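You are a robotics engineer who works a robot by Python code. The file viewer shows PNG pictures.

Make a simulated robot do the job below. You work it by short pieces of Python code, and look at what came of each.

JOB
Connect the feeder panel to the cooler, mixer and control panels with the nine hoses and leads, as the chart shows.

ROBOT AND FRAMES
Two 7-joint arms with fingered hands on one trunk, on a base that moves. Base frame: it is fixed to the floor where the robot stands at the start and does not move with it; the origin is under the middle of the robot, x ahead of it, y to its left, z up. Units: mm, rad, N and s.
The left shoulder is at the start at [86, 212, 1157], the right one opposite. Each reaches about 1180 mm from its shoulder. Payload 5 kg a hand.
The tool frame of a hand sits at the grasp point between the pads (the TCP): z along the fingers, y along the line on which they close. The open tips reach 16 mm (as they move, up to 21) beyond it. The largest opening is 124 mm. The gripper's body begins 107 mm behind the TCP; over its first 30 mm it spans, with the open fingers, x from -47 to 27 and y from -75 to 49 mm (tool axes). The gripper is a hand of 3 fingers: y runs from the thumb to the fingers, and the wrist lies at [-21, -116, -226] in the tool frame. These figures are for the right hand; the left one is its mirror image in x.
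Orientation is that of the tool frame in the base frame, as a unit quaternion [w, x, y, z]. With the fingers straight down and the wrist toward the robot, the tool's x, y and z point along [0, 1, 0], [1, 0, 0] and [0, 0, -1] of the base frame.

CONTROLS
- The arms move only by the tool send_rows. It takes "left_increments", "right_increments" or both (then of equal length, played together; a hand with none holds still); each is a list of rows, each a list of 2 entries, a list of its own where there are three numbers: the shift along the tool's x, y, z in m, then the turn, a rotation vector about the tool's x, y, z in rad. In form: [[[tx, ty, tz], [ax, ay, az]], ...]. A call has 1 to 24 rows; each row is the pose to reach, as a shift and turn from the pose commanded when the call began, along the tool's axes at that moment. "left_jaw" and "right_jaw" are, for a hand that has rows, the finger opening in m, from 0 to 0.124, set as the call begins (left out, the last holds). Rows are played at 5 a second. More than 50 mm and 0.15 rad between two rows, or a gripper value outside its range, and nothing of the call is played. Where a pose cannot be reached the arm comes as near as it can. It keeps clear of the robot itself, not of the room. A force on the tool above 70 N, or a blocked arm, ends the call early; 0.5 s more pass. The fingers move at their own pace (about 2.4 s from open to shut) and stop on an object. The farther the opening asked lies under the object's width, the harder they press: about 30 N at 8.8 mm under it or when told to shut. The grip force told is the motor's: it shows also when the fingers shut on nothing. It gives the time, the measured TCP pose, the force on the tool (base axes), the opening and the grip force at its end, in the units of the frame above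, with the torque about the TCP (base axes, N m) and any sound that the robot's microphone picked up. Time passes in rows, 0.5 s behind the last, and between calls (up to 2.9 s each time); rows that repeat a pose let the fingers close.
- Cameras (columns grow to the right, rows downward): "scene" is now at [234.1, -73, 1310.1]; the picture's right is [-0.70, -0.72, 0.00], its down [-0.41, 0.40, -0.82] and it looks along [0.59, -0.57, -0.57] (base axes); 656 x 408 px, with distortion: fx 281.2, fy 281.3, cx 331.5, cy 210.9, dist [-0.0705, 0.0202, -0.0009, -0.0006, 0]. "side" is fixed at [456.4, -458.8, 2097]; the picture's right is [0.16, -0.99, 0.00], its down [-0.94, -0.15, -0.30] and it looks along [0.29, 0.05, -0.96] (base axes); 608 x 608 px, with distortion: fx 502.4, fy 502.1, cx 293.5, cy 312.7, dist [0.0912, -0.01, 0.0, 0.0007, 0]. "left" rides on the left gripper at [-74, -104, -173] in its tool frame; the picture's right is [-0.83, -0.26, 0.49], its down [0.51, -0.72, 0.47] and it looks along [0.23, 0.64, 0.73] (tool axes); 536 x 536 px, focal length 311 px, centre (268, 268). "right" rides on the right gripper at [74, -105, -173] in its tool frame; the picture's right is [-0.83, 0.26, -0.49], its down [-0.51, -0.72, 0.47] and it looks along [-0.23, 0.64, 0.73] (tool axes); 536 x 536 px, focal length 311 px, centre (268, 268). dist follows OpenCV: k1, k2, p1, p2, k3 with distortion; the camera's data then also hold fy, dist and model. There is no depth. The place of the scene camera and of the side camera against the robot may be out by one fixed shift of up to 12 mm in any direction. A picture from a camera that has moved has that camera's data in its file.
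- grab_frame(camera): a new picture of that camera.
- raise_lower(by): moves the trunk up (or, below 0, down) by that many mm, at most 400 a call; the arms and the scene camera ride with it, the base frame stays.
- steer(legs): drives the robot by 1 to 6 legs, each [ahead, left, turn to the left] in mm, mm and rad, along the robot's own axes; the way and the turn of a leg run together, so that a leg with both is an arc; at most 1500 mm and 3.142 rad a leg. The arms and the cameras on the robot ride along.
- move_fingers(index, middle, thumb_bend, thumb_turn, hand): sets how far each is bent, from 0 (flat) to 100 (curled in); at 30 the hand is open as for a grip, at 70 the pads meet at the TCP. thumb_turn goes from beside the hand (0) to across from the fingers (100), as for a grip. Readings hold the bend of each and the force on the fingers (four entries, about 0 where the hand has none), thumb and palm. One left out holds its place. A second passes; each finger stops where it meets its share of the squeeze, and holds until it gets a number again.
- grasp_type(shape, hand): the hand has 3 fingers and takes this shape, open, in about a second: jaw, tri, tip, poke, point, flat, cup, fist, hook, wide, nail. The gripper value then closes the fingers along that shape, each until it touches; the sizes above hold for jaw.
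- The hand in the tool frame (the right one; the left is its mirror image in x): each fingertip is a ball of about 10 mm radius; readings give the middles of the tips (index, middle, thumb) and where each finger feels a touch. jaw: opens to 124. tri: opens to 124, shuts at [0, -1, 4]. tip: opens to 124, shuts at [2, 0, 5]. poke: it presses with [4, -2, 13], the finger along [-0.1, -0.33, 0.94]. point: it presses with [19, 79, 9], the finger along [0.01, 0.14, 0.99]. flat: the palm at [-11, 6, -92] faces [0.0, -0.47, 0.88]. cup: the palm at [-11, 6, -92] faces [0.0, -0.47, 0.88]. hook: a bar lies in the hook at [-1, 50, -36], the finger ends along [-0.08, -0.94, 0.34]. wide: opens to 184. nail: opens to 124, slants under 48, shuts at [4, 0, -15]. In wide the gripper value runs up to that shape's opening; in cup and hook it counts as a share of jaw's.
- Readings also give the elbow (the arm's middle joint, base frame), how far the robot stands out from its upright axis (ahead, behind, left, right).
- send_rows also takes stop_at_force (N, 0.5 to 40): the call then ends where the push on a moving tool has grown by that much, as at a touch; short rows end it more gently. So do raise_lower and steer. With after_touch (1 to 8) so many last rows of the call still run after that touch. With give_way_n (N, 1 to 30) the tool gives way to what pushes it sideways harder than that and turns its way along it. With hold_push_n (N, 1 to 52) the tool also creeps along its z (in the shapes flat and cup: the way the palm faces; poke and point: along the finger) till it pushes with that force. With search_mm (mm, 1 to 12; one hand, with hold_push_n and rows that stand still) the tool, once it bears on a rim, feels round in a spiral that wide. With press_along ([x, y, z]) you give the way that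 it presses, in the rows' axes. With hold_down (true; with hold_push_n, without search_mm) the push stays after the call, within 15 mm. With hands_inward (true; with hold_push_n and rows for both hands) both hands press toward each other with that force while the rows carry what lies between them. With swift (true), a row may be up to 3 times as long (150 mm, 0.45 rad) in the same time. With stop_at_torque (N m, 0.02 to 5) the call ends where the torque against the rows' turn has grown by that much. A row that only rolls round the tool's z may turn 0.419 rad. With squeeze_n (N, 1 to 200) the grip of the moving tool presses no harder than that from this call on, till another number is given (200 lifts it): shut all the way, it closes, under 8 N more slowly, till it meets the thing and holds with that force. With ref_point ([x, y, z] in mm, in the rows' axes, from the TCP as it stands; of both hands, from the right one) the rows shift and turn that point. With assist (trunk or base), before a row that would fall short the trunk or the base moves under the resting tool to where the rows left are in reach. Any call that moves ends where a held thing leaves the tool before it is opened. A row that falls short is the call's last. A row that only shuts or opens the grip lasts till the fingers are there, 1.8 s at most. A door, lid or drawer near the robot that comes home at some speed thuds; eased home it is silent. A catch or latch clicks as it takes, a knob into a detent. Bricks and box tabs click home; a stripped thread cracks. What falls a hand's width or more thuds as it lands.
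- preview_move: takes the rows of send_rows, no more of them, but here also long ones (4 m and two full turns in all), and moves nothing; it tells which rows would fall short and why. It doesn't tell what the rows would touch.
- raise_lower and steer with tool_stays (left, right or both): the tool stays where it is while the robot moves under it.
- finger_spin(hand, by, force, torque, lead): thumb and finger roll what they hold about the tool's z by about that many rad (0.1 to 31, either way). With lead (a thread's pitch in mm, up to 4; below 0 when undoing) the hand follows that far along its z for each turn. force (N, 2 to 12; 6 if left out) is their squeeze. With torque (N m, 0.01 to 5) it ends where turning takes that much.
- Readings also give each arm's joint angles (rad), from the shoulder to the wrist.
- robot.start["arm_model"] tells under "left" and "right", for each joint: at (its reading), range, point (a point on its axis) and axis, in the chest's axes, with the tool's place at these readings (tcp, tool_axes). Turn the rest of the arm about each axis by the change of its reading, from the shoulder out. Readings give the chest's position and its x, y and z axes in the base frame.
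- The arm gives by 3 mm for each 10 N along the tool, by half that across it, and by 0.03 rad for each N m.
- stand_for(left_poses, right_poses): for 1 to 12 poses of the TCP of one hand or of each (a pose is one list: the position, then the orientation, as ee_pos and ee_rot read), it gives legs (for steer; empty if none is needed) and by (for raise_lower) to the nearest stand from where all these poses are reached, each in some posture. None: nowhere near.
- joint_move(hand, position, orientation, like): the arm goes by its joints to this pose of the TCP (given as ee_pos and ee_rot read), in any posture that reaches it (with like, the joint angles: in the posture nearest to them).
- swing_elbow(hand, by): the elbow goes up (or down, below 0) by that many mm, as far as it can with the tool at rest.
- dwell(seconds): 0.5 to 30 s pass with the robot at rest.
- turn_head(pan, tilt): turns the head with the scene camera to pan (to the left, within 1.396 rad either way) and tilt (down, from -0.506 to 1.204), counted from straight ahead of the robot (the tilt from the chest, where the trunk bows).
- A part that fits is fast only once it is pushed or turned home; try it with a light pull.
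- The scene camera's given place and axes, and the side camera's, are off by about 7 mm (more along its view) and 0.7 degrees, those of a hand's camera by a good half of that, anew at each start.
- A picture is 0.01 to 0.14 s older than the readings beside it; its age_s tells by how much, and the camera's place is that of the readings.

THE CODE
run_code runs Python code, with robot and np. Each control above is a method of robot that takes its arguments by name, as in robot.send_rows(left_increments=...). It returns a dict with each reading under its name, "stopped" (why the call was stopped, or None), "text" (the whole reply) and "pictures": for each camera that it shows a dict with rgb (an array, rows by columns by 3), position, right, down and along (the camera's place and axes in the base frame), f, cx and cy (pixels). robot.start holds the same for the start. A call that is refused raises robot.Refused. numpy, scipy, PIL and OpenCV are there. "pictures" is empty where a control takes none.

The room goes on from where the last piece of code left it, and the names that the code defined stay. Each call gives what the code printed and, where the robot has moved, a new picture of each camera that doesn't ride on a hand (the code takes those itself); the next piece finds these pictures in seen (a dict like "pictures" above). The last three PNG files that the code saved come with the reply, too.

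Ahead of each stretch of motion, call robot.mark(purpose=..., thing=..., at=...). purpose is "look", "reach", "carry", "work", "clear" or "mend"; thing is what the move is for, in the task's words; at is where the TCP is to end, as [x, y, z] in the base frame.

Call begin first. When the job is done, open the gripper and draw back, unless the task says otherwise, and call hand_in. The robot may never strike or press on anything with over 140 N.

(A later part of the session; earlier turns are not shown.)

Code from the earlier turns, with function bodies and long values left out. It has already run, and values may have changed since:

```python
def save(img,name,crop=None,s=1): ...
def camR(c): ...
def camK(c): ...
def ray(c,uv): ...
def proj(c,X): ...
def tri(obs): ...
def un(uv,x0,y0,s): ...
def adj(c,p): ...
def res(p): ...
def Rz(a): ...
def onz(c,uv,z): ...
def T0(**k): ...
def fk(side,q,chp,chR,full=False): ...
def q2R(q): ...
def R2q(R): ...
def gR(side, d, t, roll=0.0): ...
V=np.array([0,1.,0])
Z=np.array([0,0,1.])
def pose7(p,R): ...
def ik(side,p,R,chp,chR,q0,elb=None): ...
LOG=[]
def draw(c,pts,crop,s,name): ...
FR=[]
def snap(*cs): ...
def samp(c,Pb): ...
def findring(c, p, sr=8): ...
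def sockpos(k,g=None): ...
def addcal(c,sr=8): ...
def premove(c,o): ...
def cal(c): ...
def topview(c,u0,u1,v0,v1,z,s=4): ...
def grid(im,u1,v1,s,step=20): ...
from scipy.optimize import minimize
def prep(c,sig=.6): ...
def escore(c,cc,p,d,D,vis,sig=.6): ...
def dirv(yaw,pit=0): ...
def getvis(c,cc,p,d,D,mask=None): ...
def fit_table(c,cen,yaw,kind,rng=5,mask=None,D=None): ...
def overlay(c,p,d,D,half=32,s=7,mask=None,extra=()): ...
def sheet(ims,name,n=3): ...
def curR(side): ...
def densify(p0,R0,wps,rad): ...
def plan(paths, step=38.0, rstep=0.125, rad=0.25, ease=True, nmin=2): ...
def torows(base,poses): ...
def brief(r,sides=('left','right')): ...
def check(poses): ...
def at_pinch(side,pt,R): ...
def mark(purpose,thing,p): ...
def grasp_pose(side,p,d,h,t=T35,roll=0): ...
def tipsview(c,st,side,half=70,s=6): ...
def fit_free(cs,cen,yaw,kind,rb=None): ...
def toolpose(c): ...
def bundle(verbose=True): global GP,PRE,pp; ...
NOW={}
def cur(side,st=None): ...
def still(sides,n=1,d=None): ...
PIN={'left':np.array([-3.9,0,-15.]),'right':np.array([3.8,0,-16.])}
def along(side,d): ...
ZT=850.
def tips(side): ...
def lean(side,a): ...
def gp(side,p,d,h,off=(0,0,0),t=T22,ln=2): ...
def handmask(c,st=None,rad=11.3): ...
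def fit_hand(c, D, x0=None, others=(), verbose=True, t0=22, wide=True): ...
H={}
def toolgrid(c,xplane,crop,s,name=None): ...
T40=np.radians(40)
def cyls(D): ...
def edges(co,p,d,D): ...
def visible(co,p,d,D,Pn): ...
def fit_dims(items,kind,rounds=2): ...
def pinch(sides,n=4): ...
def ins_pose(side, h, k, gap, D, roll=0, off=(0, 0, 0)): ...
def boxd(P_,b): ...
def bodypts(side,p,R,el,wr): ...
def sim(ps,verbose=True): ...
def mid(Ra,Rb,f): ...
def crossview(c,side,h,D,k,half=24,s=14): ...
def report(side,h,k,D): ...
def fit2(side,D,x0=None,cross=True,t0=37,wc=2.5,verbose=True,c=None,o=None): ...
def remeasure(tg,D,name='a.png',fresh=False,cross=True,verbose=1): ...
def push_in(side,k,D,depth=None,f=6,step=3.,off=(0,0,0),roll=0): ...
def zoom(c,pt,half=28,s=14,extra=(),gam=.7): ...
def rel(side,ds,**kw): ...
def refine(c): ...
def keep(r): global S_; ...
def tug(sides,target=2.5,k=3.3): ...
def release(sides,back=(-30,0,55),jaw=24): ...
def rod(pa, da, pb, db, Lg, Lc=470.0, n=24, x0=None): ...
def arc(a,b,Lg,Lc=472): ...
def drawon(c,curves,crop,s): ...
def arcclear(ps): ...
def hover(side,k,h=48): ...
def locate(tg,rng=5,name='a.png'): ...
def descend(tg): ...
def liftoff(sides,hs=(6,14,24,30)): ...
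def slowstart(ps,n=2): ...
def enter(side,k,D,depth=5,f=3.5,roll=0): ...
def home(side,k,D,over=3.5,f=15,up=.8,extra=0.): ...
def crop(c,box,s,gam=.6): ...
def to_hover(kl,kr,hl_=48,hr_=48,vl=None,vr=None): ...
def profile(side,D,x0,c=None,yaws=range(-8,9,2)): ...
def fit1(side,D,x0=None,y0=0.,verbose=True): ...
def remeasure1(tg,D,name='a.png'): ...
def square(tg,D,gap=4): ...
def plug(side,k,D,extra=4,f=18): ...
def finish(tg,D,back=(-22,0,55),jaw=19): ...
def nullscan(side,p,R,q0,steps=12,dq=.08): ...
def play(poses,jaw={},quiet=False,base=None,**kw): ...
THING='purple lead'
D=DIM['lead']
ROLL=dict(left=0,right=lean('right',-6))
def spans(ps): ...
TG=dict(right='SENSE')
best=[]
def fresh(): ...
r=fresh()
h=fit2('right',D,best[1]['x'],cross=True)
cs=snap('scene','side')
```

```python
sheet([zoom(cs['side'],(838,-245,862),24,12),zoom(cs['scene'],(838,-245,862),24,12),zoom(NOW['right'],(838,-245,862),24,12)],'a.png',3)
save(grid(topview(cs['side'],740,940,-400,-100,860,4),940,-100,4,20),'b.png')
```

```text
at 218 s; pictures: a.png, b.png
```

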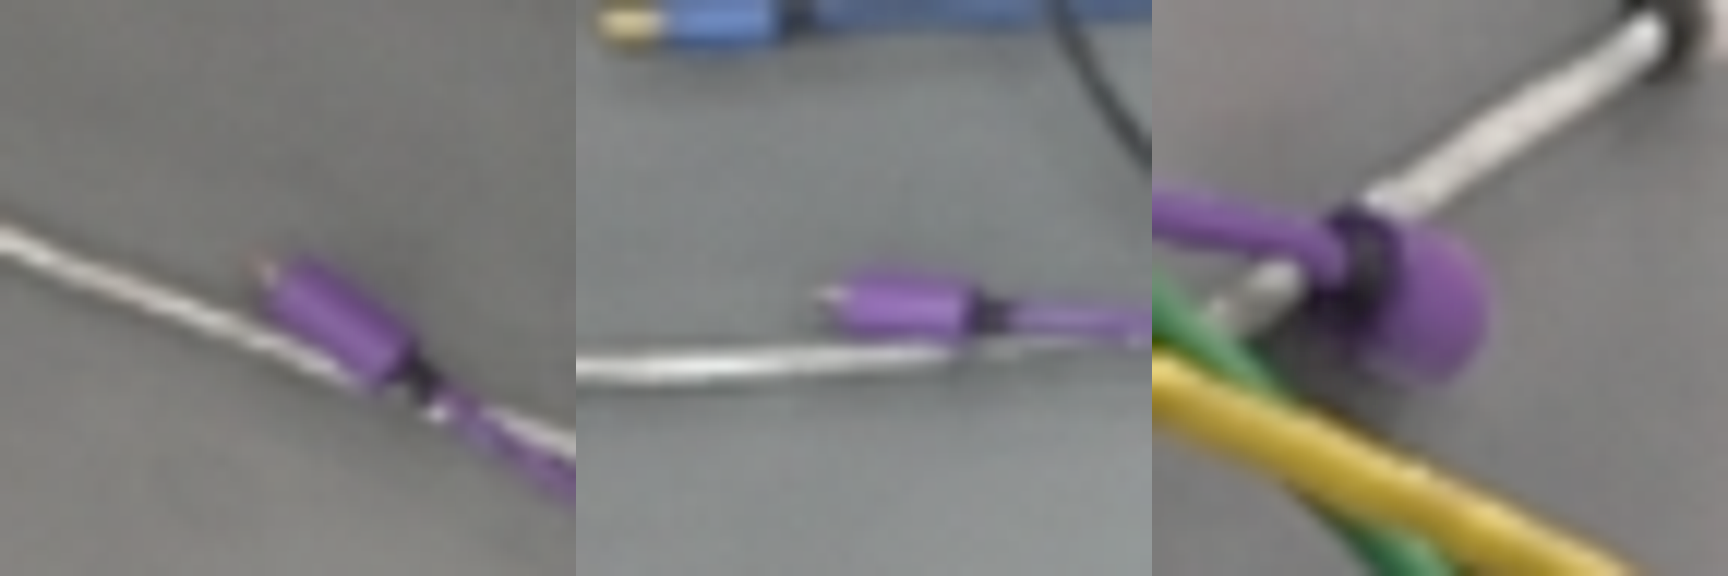

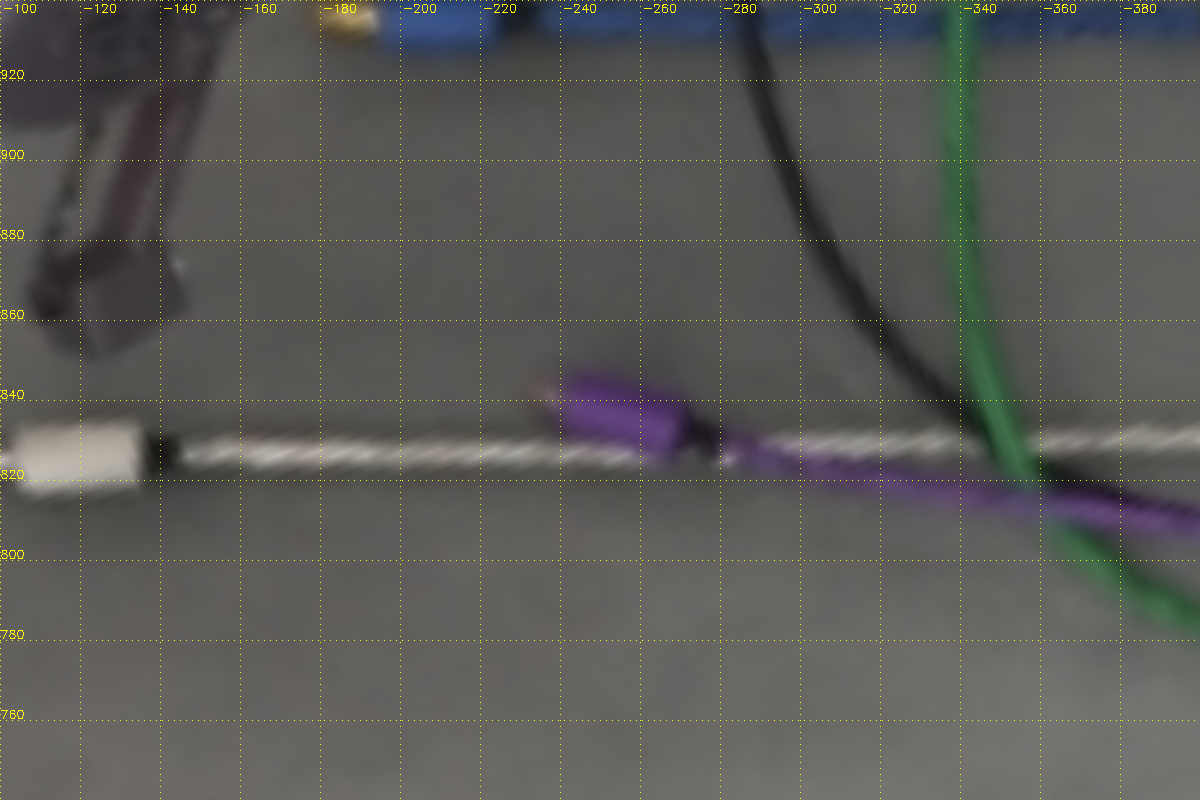

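```python
def fit5(cs_,cen,yaw,pit,D,masks=None,wts=None,starts=None):
    ccs=[cal(c) for c in cs_]; masks=masks or [None]*len(cs_); wts=wts or [1]*len(cs_)
    def pd(x): d=dirv(x[3]/20,x[4]/20); return x[:3]+d*15,d
    res=[]
    for dx in (starts or [[0,0,0,0,0],[0,0,3,0,-2],[0,0,-2,0,2],[2,0,0,1,0],[-2,0,0,-1,0]]):
        x=np.r_[cen,yaw*20,pit*20]+dx
        for sig in(1.3,1.,.6):
            vs=[getvis(c,cc,*pd(x),D,m) for c,cc,m in zip(cs_,ccs,masks)]
            f=lambda x:-sum(w*escore(c,cc,*pd(x),D,v,sig) for c,cc,v,w in zip(cs_,ccs,vs,wts))
            s=minimize(f,x,method='Nelder-Mead',options=dict(initial_simplex=np.vstack([x,x+np.eye(5)*.8]),xatol=.03,fatol=.03)); x=s.x
        res.append((s.fun,x))
    for f_,x in res: print('  %.0f'%f_,x[:3],np.degrees(x[3:]/20))
    x=min(res,key=lambda a:a[0])[1]; return pd(x)
print(dirv(0,.1))
cams=[cs['side'],cs['scene'],NOW['right']]
p,d=fit5(cams,(835,-255,865),np.radians(78),np.radians(-15),D)
sheet([overlay(c,p,d,D,24,12) for c in cams],'a.png',3); print(p,d)
```

```text
[1.  0.  0.1]
  -1595 [ 830.98 -254.17  863.33] [84.27 -0.23]
  -1471 [ 829.25 -256.88  868.7 ] [ 79.45 -18.73]
  -1602 [ 835.48 -257.12  858.74] [ 73.63 -11.09]
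  -1595 [ 831.   -254.19  863.26] [84.23 -0.48]
  -1574 [ 833.15 -256.1   861.67] [76.16 -8.74]
[ 839.63 -242.99  855.86] [ 0.28  0.94 -0.19]
at 218 s; pictures: a.png
```

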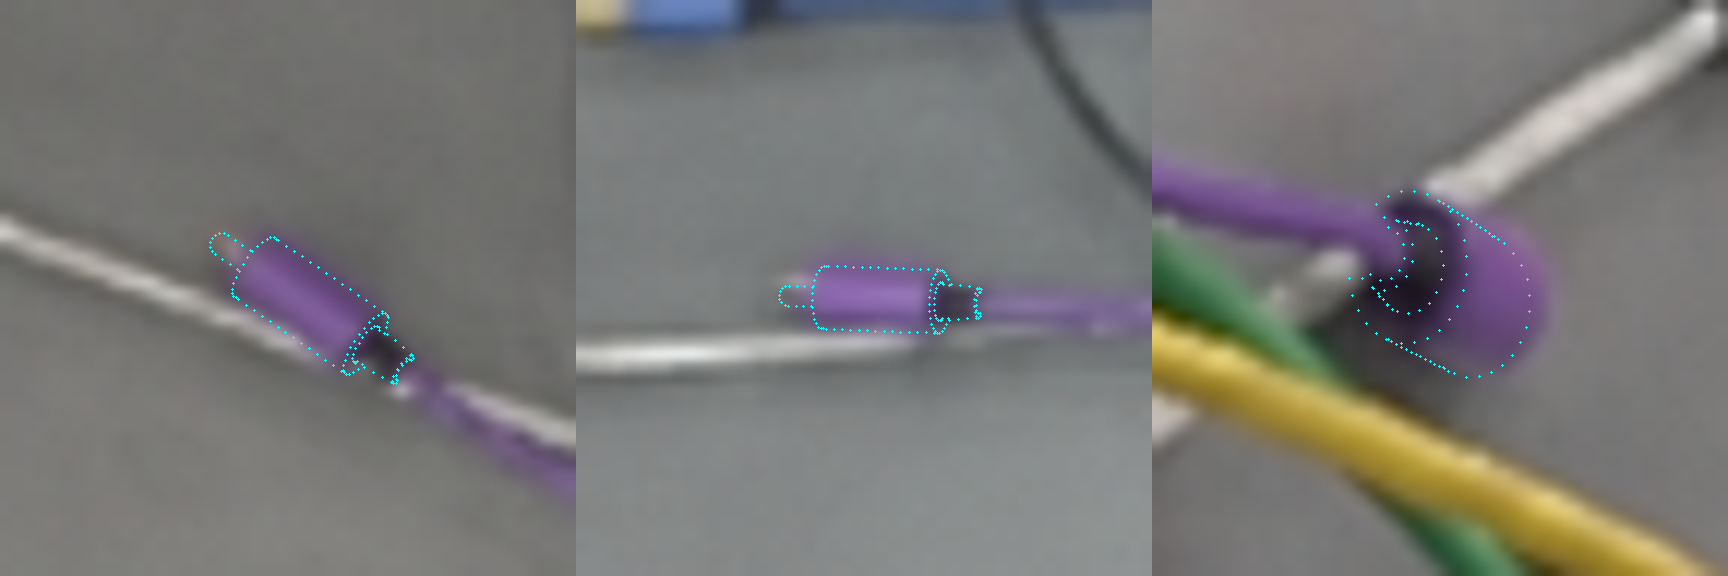

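```python
dL=dirv(np.radians(76),np.radians(-16)); pL=np.array([839.5,-242.5,857.4])
def gp3(side,p,d,b,back=0,t=T40,ln=0,sg=-20):
    R=gR(side,d,t,lean(side,ln)); up=Z-d*(Z@d); up/=np.linalg.norm(up)
    return at_pinch(side,p+sg*d+b*up+Z*back,R)
hl=gp3('left',pL,dL,1,34); g=gp3('left',pL,dL,1); R0=cur('left')[1]
ps=plan(dict(left=[at_pinch('left',(885,-262,990),mid(R0,hl[1],.5)),at_pinch('left',(838,-258,935),mid(R0,hl[1],.95)),hl]),step=34,rstep=.12,rad=.4)
print(check(ps)); sim(ps); arcclear(ps); arcclear(dict(left=[g])); print(g[0]+g[1]@PIN['left'])
mark('mend',THING,g[0])
r=play(ps,jaw=dict(left=25))
cs=snap('scene','side'); cams=[cs['side'],NOW['left']]
p,d=fit5(cams,pL-15*dL,np.radians(76),np.radians(-16),D,masks=[None,handmask(NOW['left'])],wts=[.0,1])
sheet([overlay(NOW['left'],p,d,D,50,6),overlay(NOW['left'],pL,dL,D,50,6)],'a.png',3); print(p,d)
save(np.hstack([NOW['left']['rgb'],NOW['right']['rgb']]),'c.png')
```

```text
every row is in reach
left fingertips at the last pose, as now bent (base frame): [[763.0, -439.0, 897.0], [753.0, -440.0, 955.0], [753.0, -430.0, 902.0]]
 sim left joint margin 0.38 (j6) least clearance (51, 'panel', 8) elbow [ 488.   80. 1007.]
 arm to arm 289 row 0 (np.int64(8), np.int64(8)) rows 14 pinch span max 456
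 arcs left {'black': (5, 13, 13)}
 arcs left {'black': (10, 0, 8), 'green': (36, 0, 8)}
[ 834.92 -260.89  863.87]
t 223.9 stopped None {}
  >> left joints allow a turn about the tool's z of: [4.014, -1.745]
  left pinch [ 833.77 -262.53  898.7 ] F [ 0.02 -0.1  -0.8 ] gap 24.5 grip 0.1 ff [0.1, 0.0, 0.0, 0.0, 0.0, 0.1] elb [ 485.   77. 1002.] q [ 0.86  0.35 -1.01  1.83  0.02 -1.63  0.57]
  -511 [ 834.17 -256.69  860.64] [78.21 -8.34]
  -543 [ 834.52 -253.15  854.11] [84.15 -8.94]
  -512 [ 838.96 -253.16  854.9 ] [78.63 -8.79]
  -521 [ 836.43 -255.36  857.93] [77.85 -9.45]
  -502 [ 835.28 -255.12  859.27] [80.14 -6.31]
[ 836.03 -238.41  851.78] [ 0.1   0.98 -0.16]
at 225 s; pictures: scene, side, a.png, c.png
```

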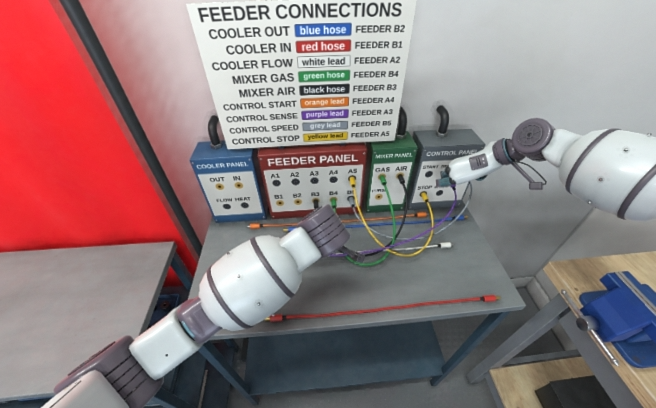

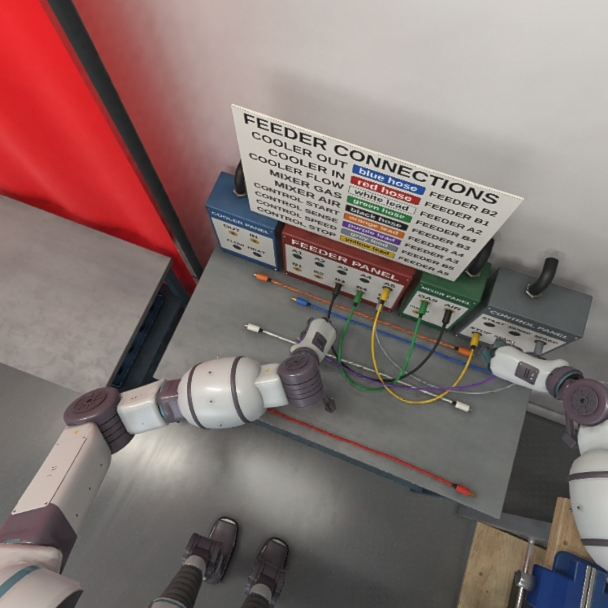

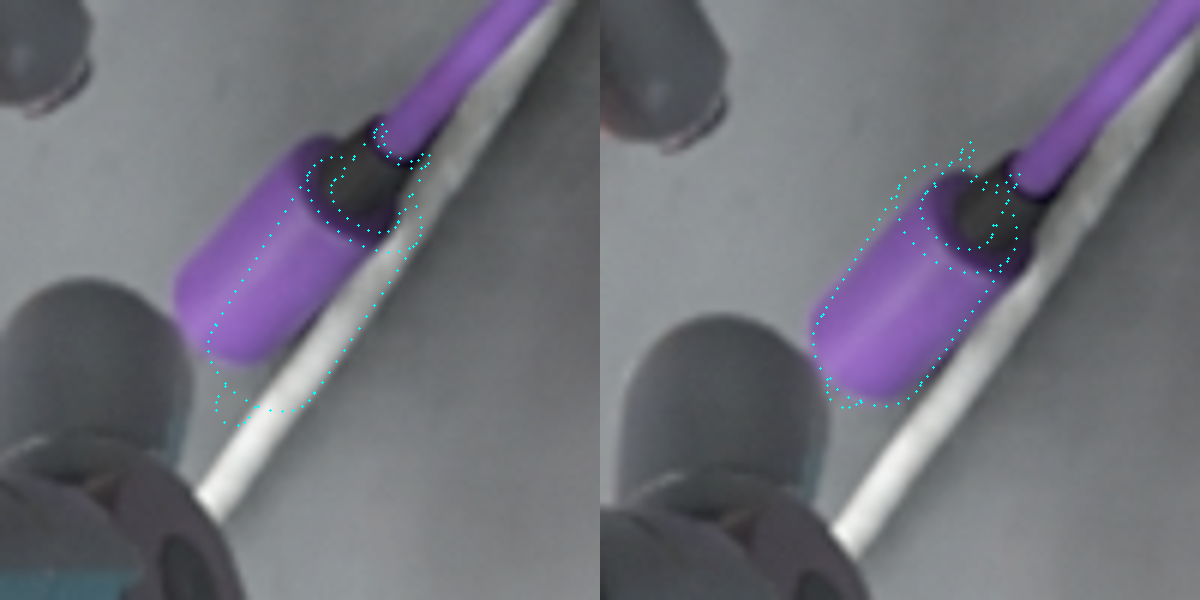

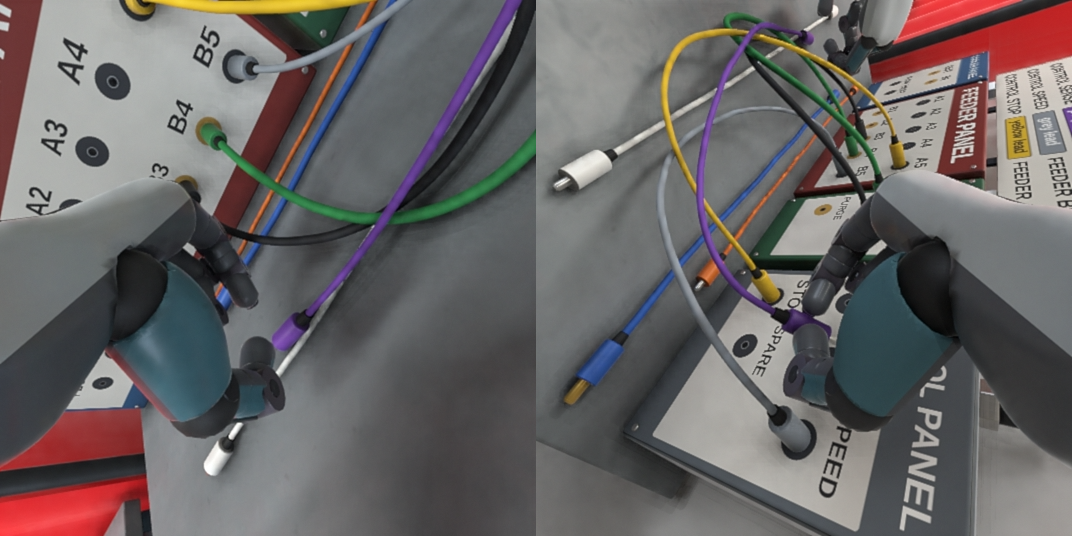

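```python
def fit4(cs_,pf,yaw,pits,D,masks,wts):
    ccs=[cal(c) for c in cs_]
    def pd(x):
        pt=x[3]/20; d=dirv(x[2]/20,pt); z=max(D['rb']*np.cos(pt),D['rp']-D['Lp']*np.sin(pt)*.95) if pt<0 else D['rb']+30*np.sin(pt)
        return np.array([x[0],x[1],ZT+z]),d
    res=[]
    for pt in pits:
      for dy in(0,-.08,.08):
        x=np.r_[pf[:2],(yaw+dy)*20,np.radians(pt)*20]
        for sig in(1.,.6):
            vs=[getvis(c,cc,*pd(x),D,m) for c,cc,m in zip(cs_,ccs,masks)]
            f=lambda x:-sum(w*escore(c,cc,*pd(x),D,v,sig) for c,cc,v,w in zip(cs_,ccs,vs,wts))
            s=minimize(f,x,method='Nelder-Mead',options=dict(initial_simplex=np.vstack([x,x+np.eye(4)*.6]),xatol=.03,fatol=.03)); x=s.x
        res.append((s.fun,x))
    res.sort(key=lambda a:a[0])
    for f_,x in res[:6]: print('  %.0f'%f_,x[:2],np.degrees(x[2:]/20))
    return pd(res[0][1])
sideold=[c for c in FR if c['name']=='side'][-2]
p,d=fit4([NOW['left'],sideold],pL,np.radians(76),(-6,-10,-14),D,[handmask(NOW['left']),None],[1,.5])
sheet([overlay(NOW['left'],p,d,D,50,6),overlay(sideold,p,d,D,25,12)],'a.png',3); print(p,d)
save(grid(topview(NOW['left'],800,880,-310,-210,852.6,8),880,-210,8,10),'b.png')
```

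```text
-793 [ 840.77 -242.44] [72.84 -7.59]
  -793 [ 840.75 -242.44] [72.86 -7.65]
  -793 [ 840.74 -242.45] [72.85 -7.68]
  -793 [ 840.73 -242.46] [72.85 -7.67]
  -793 [ 840.8  -242.41] [72.85 -7.57]
  -793 [ 840.86 -242.15] [73.15 -7.09]
[ 840.77 -242.44  857.53] [ 0.29  0.95 -0.13]
at 225 s; pictures: a.png, b.png
```

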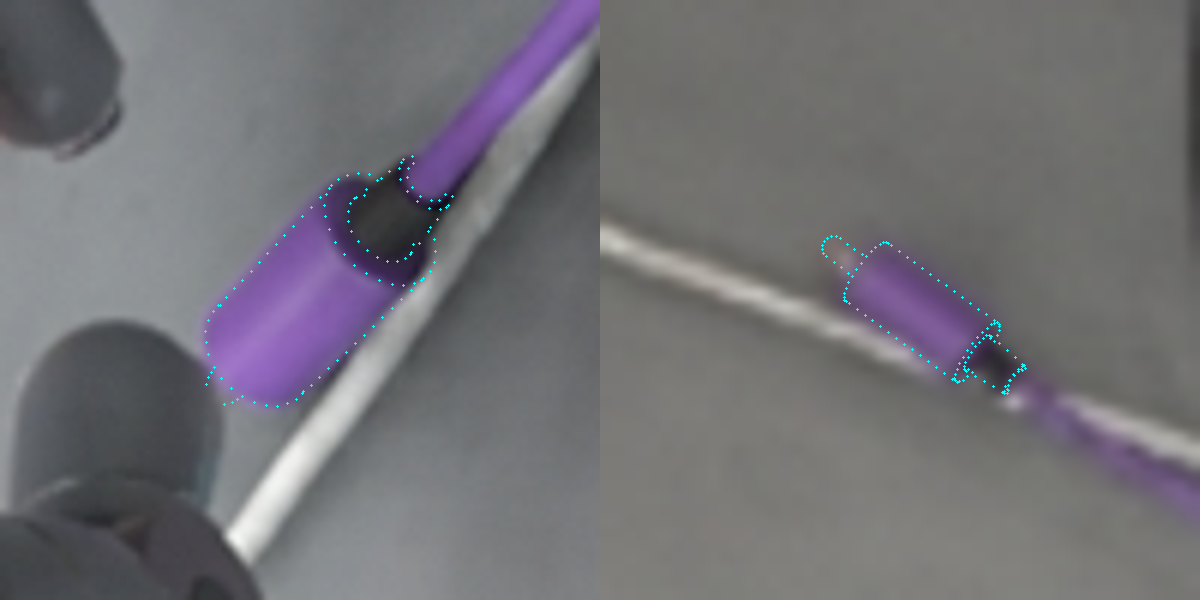

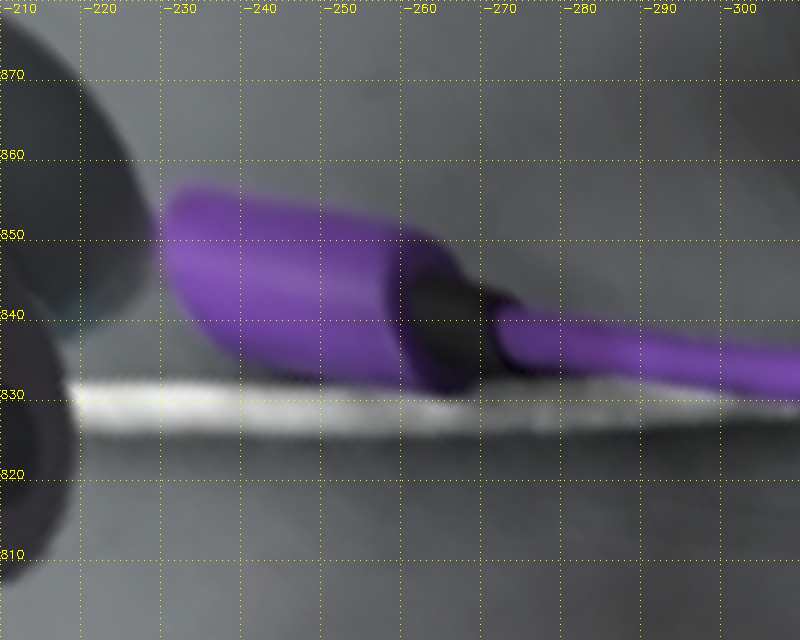

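```python
pL,dL=p,d
g=gp3('left',pL,dL,1.5,t=np.radians(38),ln=3,sg=-20.5); g1=(g[0]+Z*13,g[1]); print(g[0]+g[1]@PIN['left']); arcclear(dict(left=[g1,g]))
mark('mend',THING,g[0])
r=play(plan(dict(left=[g1,g]),step=11,rstep=.06,rad=.3),stop_at_force=5); tips('left')
p,R=cur('left')
if (p+R@PIN['left'])[2]<864.5:
    pinch(('left',),2)
    if S_['left_finger_gap']>5:
        p,R=cur('left'); play(dict(left=[(p+np.array([0,0,h]),R) for h in(4,10,14)]))
        H['left']=fit2('left',D,cross=False); save(H['left']['im'],'a.png')
```

```text
[ 834.83 -261.67  861.73]
 arcs left {'black': (2, 0, 13), 'green': (30, 1, 8)}
t 226.9 stopped None {}
  >> left joints allow a turn about the tool's z of: [4.014, -1.92]
  left pinch [ 834.83 -260.12  862.03] F [0.14 0.75 2.3 ] gap 24.8 grip 0.1 ff [0.0, 0.0, 0.1, 0.0, 2.0, 0.0] elb [479.  82. 994.] q [ 0.85  0.37 -1.1   1.79 -0.1  -1.55  0.58]
 tips left [array([ 856.71, -266.84,  862.96]), array([ 812.43, -253.24,  864.08])] touch [None, None, array([ 818.18, -255.06,  850.26])]
t 228.4 stopped None {}
  >> left joints allow a turn about the tool's z of: [4.014, -1.92]
  left pinch [ 834.34 -260.3   862.22] F [-0.79  0.34  3.7 ] gap 25.8 grip 0.1 ff [0.0, 0.0, 0.0, 0.1, 2.8, 0.0] elb [478.  81. 998.] q [ 0.85  0.36 -1.1   1.79 -0.1  -1.55  0.58]
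 tips left [array([ 856.21, -267.05,  863.17]), array([ 811.99, -253.54,  862.45])] touch [None, None, array([ 818.79, -256.8 ,  850.48])]
t 230.6 stopped None {}
  >> left joints allow a turn about the tool's z of: [4.014, -1.92]
  left pinch [ 834.88 -260.22  861.74] F [-0.55  1.11  1.5 ] gap 11.8 grip 5.0 ff [4.4, 0.0, 0.0, 0.0, 2.8, 0.0] elb [478.  81. 998.] q [ 0.85  0.36 -1.1   1.79 -0.1  -1.55  0.58]
 tips left [array([ 847.15, -266.  ,  861.66]), array([ 816.59, -255.43,  862.98])] touch [array([ 840.44, -263.69,  859.46]), None, array([ 824.85, -258.01,  860.38])]
t 232.4 stopped None {}
  >> left joints allow a turn about the tool's z of: [4.014, -1.92]
  left pinch [ 835.8  -260.12  874.69] F [-0.35  0.64 -0.4 ] gap 9.6 grip 3.5 ff [2.4, 0.0, 0.0, 0.0, 2.5, 0.0] elb [481.  80. 999.] q [ 0.86  0.36 -1.09  1.81 -0.09 -1.57  0.57]
left s at pinch -15.6 y 1.2 below 1.8 slant 37.6 yaw -2.0 shift [-0.06 -0.  ]
at 233 s; pictures: scene, side, a.png
```

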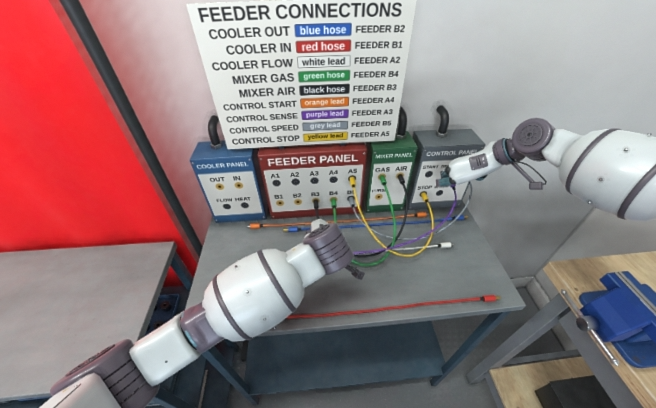

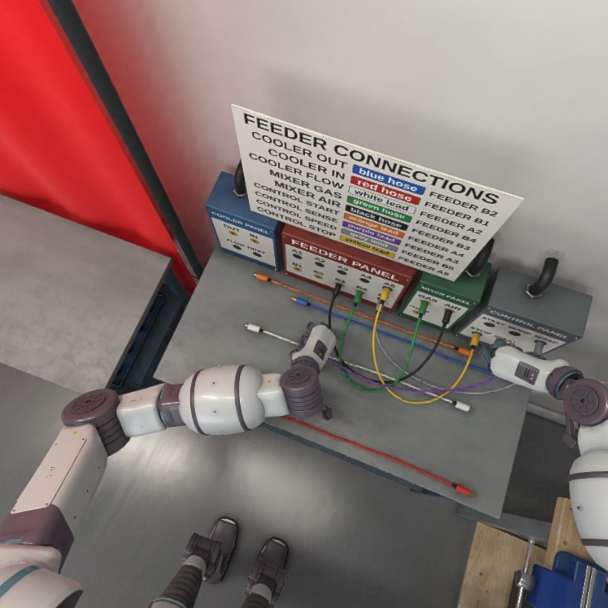

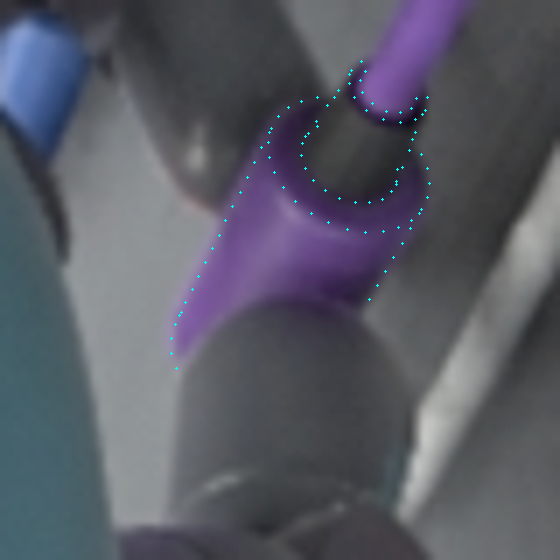

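```python
Rl=cur('left')[1]; Rr=cur('right')[1]
elA=ins_pose('left',H['left'],'A3',14,D,0)
Rs=gR('right',-V,T40,lean('right',2))
w=dict(left=[at_pinch('left',(830,-235,930),mid(Rl,elA[1],.03)),at_pinch('left',(815,-215,975),mid(Rl,elA[1],.1)),at_pinch('left',(805,-205,985),mid(Rl,elA[1],.15))],
       right=[at_pinch('right',(830,-695,1035),mid(Rr,Rs,.45)),at_pinch('right',(680,-660,985),mid(Rr,Rs,.92)),at_pinch('right',(650,-650,905),Rs)])
ps=plan(w,step=30,rstep=.1,rad=.4); print(check(ps)); sim(ps); arcclear(ps); H['right']=h; spans(ps)
sim(dict(right=ps['right']+[at_pinch('right',(650,-650,864),Rs)]))
save(grid(topview(cs['side'],620,700,-760,-560,853.4,6),700,-560,6,10),'b.png')
```

```text
every row is in reach
left fingertips at the last pose, as now bent (base frame): [[752.0, -382.0, 984.0], [729.0, -378.0, 1036.0], [729.0, -361.0, 985.0]]
right fingertips at the last pose, as now bent (base frame): [[508.0, -777.0, 903.0], [495.0, -750.0, 957.0], [479.0, -771.0, 905.0]]
 sim left joint margin 0.38 (j6) least clearance (52, 'table', 11) elbow [ 477.  164. 1044.]
 sim right joint margin 0.14 (j4) least clearance (66, 'panel', 11) elbow [ 346. -919. 1203.]
 arm to arm 189 row 19 (np.int64(9), np.int64(5)) rows 20 pinch span max 478
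 arcs left {'black': (3, 0, 13)}
 arcs right {'grey': (14, 0, 12)}
tail spans [435, 434, 433, 433, 433, 433, 432, 431, 430, 428, 426, 424, 424, 424, 425, 427, 432, 438, 443, 446]
 sim right joint margin 0.14 (j4) least clearance (37, 'table', 11) elbow [ 349. -911. 1185.]
 arm to arm 150 row 19 (np.int64(9), np.int64(9)) rows 21 pinch span max 462
at 236 s; pictures: scene, side, b.png
```

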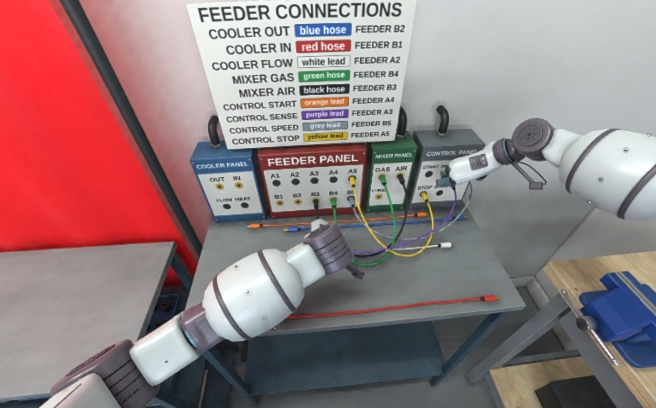

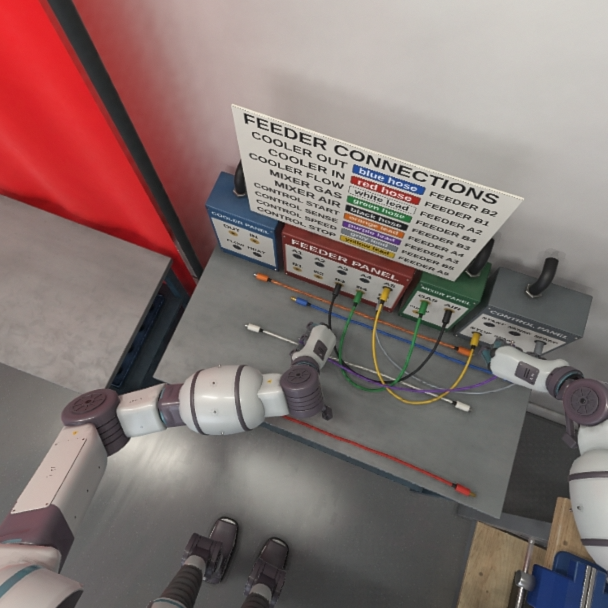

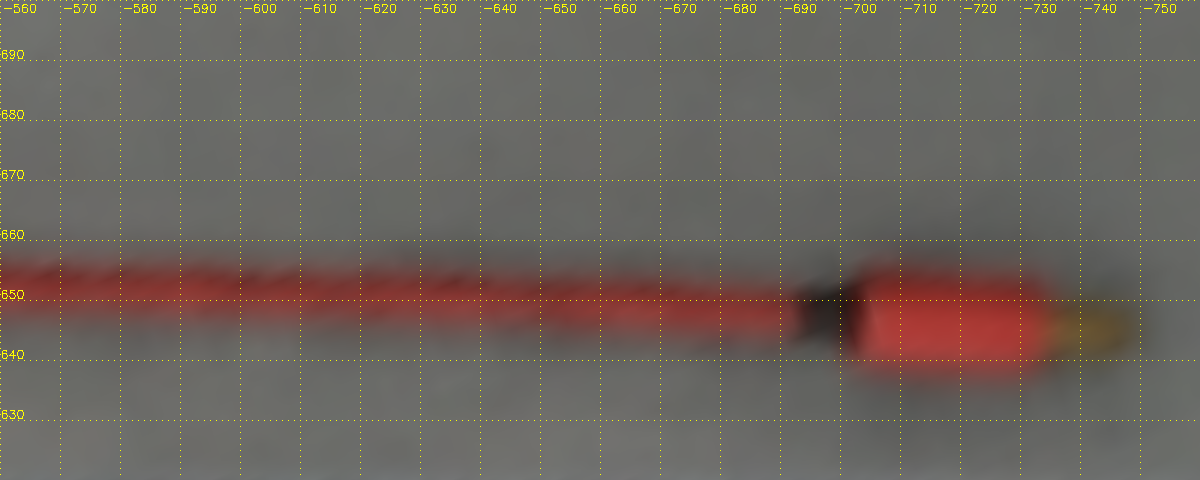

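```python
mark('mend',THING,at_pinch('right',(650,-650,864),Rs)[0])
r=play(ps,jaw=dict(left=0),squeeze_n=200)
h=fit2('right',D,h['x'],cross=False); H['left']=fit2('left',D,H['left']['x'],cross=False); sheet([H['left']['im'],h['im']],'a.png')
save(grid(topview(NOW['right'],620,700,-740,-560,853.4,6),700,-560,6,10),'b.png'); save(np.hstack([NOW['left']['rgb'],NOW['right']['rgb']]),'c.png')
```

```text
t 240.3 stopped None {}
  >> left joints allow a turn about the tool's z of: [4.189, -2.269]
  >> right joints allow a turn about the tool's z of: [0.524, -4.538]
  left pinch [ 804.41 -204.1   985.53] F [-0.2  -0.04 -0.3 ] gap 7.3 grip 13.7 ff [12.5, 0.0, 0.1, 0.1, 12.4, 0.0] elb [ 481.  161. 1045.] q [ 0.91  0.55 -1.01  2.1   0.11 -1.6   0.39]
  right pinch [ 648.82 -650.88  908.  ] F [-0.12 -0.85 -0.3 ] gap 6.7 grip 13.7 ff [10.4, 0.0, 0.1, 0.1, 10.3, 0.0] elb [ 347. -919. 1203.] q [ 0.91  1.2  -1.38  2.33  0.02 -1.68  1.02]
right s at pinch -16.2 y -0.8 below 9.6 slant -0.9 yaw 2.6 shift [0.02 0.04]
left s at pinch -15.3 y 1.0 below 2.5 slant 36.7 yaw 0.8 shift [0.01 0.01]
at 241 s; pictures: scene, side, a.png, b.png, c.png
```

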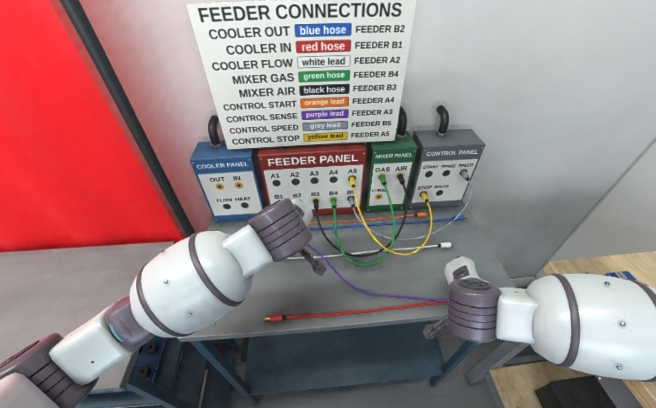

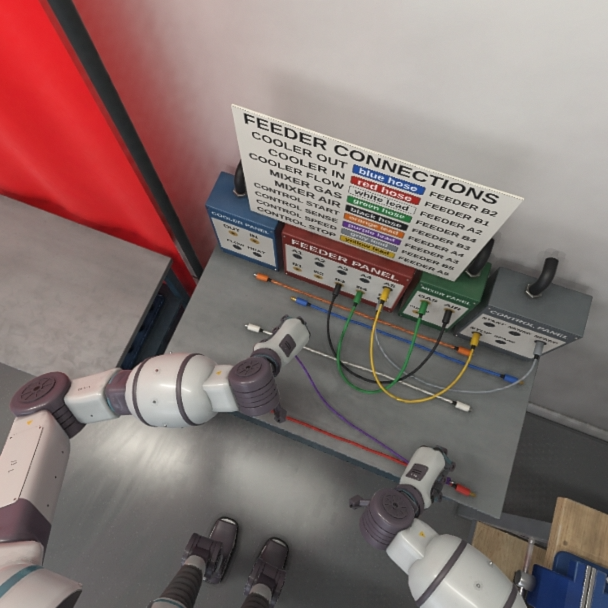

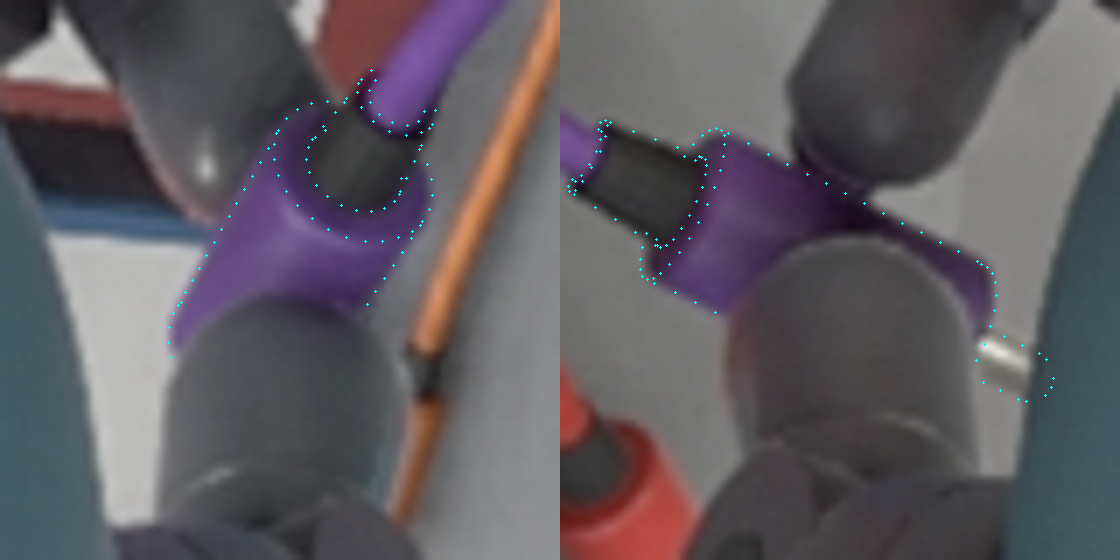

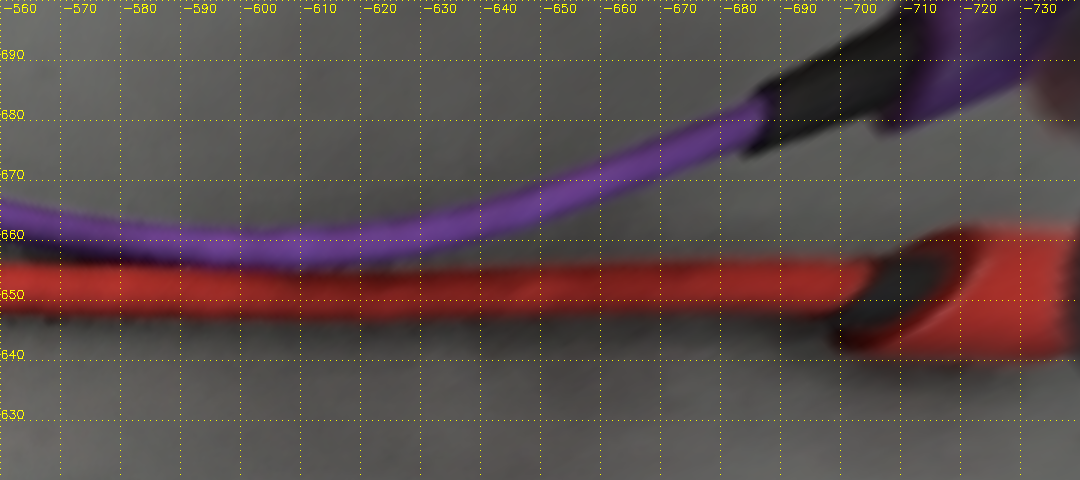

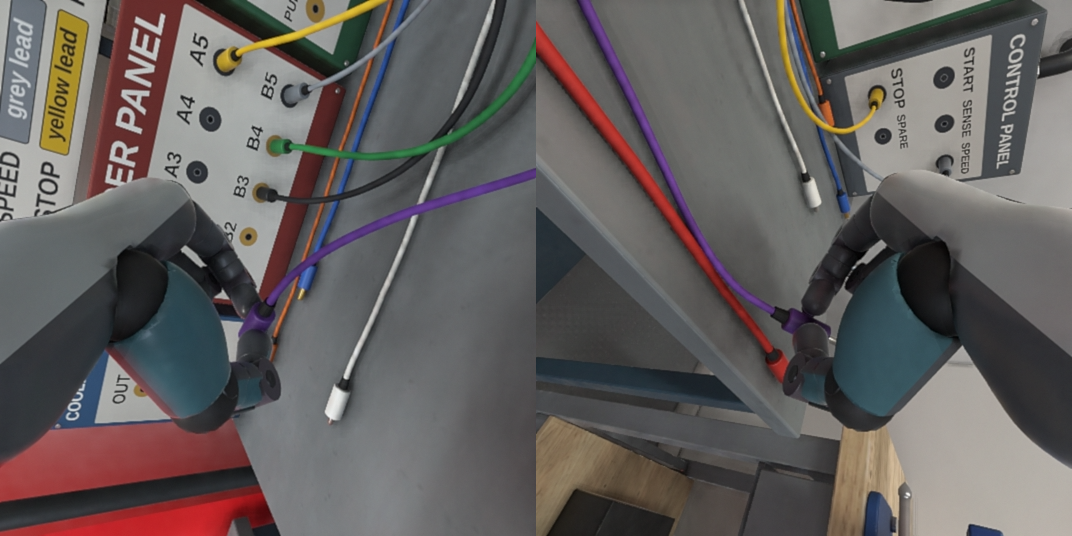

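```python
p,R=cur('right'); tp=np.array(S_['right_fingertips'],float); mp=(tp[0]+tp[2])/2; print(mp,PIN['right'])
Rs=gR('right',dirv(np.radians(-91)),T40,lean('right',1))
def seatpose(z): return (np.array([650.4,-650,z])-Rs@mp,Rs)
r=play(plan(dict(right=[seatpose(879)]),step=10),stop_at_force=4)
h1=fit2('right',D,h['x'],cross=False)
r=play(plan(dict(right=[seatpose(865.3)]),step=2.5,ease=False),jaw=dict(right=0),squeeze_n=3,stop_at_force=9); tips('right')
h2=fit2('right',D,np.array([0,.5,1,np.radians(38)*20,0,0,0]),cross=False)
sheet([h1['im'],h2['im']],'a.png'); save(crop(NOW['right'],(170,220,370,420),4),'b.png')
```

```text
[  4.2  -1.5 -14.9] [  3.8   0.  -16. ]
t 242.3 stopped None {}
  >> right joints allow a turn about the tool's z of: [0.524, -4.538]
  right pinch [ 654.05 -649.3   878.  ] F [ 0.03 -0.61  1.  ] gap 6.6 grip 13.8 ff [10.8, 0.1, 0.1, 0.1, 10.6, 0.1] elb [ 350. -915. 1187.] q [ 0.89  1.16 -1.38  2.27  0.01 -1.66  1.03]
right s at pinch -18.7 y -0.6 below 8.2 slant 17.7 yaw 3.0 shift [0.   0.01]
t 243.7 stopped None {}
  >> right joints allow a turn about the tool's z of: [0.524, -4.538]
  right pinch [ 650.26 -650.07  866.43] F [ 0.68 -0.77  3.8 ] gap 8.2 grip 3.3 ff [3.5, 0.1, 0.0, 0.1, 2.2, 0.0] elb [ 349. -907. 1181.] q [ 0.87  1.16 -1.39  2.25 -0.01 -1.65  1.05]
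 tips right [array([ 663.42, -649.87,  863.97]), array([ 634.41, -650.25,  868.34])] touch [array([ 655.71, -654.6 ,  859.68]), None, array([ 641.49, -655.39,  859.37])]
right s at pinch -21.9 y 0.4 below 5.1 slant 43.1 yaw -4.4 shift [0.01 0.  ]
at 244 s; pictures: scene, side, a.png, b.png
```

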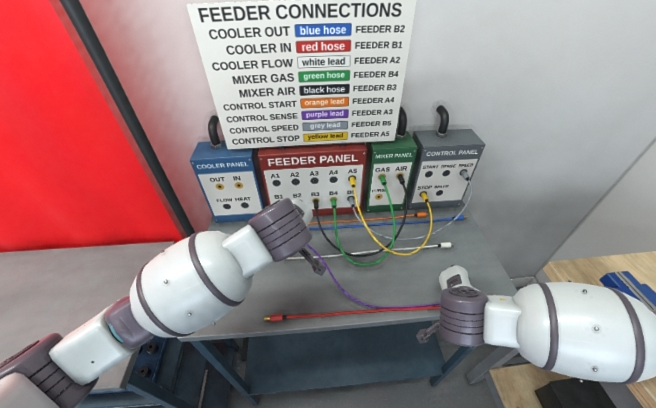

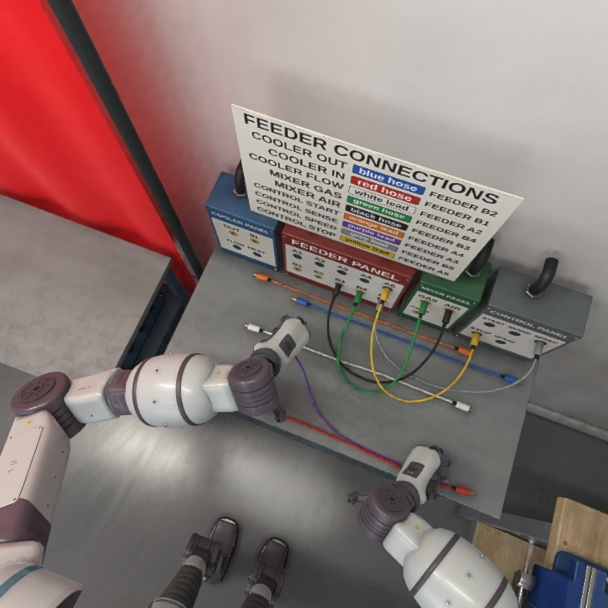

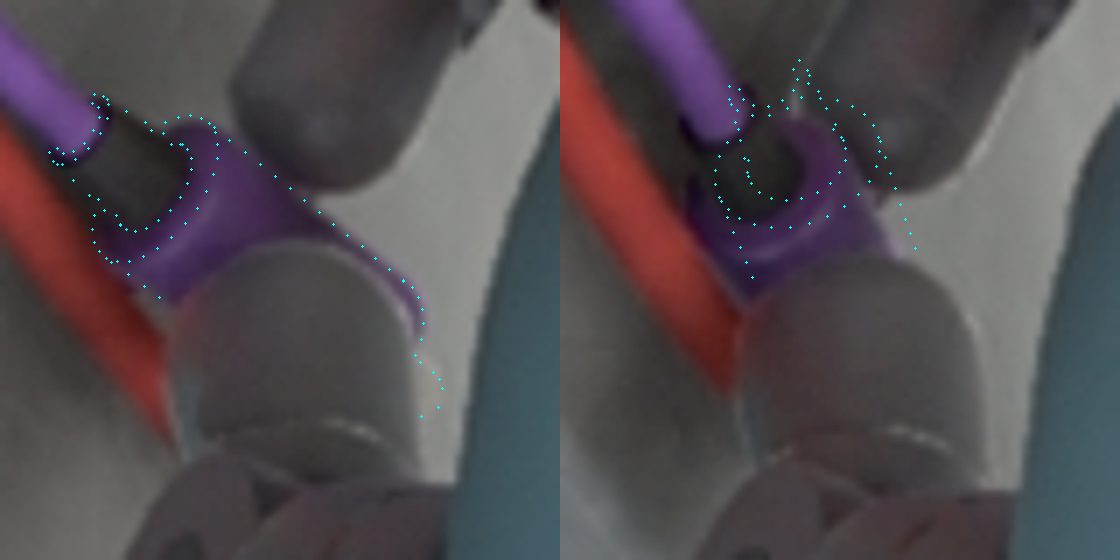

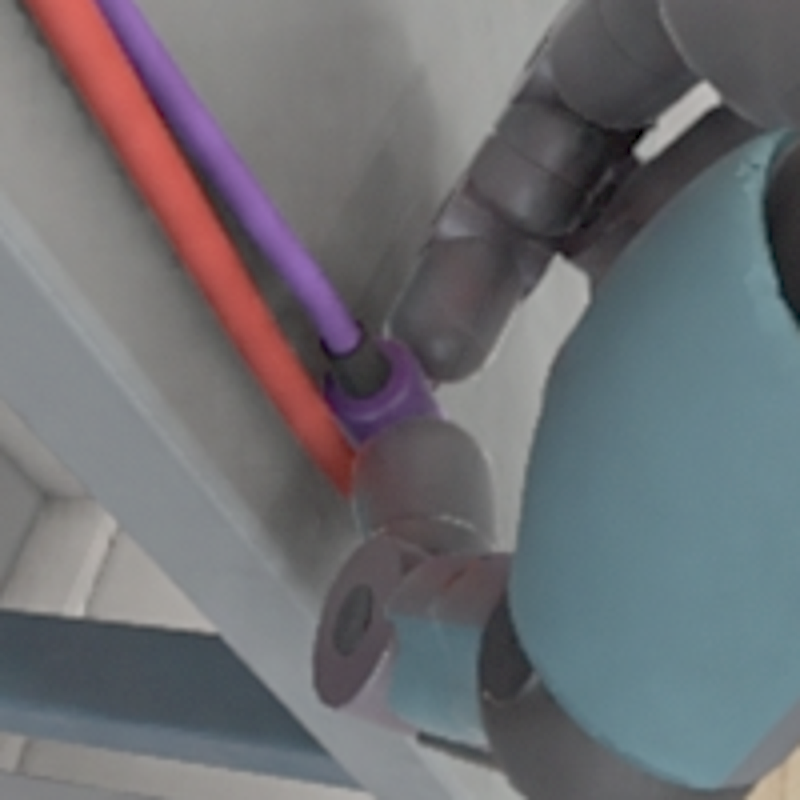

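```python
fresh()
save(grid(topview(NOW['right'],620,680,-690,-560,853.4,9),680,-560,9,10),'b.png')
cs=snap('side'); save(grid(topview(cs['side'],600,720,-760,-130,853.4,2.3),720,-130,2.3,20),'c.png')
def fitw(side,D,starts,mask=True):
    out=[fit2(side,D,np.array([s,y,b,np.radians(t)*20,0,0,0]),cross=False) for s,y,b,t in starts]; return out
o=fitw('right',D,[(0,0,7,38),(2,0,8,34),(-2,-1,6,40)]); sheet([h['im'] for h in o],'a.png')
```

```text
right s at pinch -22.4 y -0.3 below 7.7 slant 35.8 yaw 0.2 shift [ 0.07 -0.  ]
right s at pinch -22.8 y -0.0 below 7.9 slant 34.7 yaw 0.2 shift [ 0.03 -0.02]
right s at pinch -22.8 y 0.0 below 7.9 slant 35.0 yaw 0.3 shift [ 0.03 -0.03]
at 244 s; pictures: b.png, c.png, a.png
```

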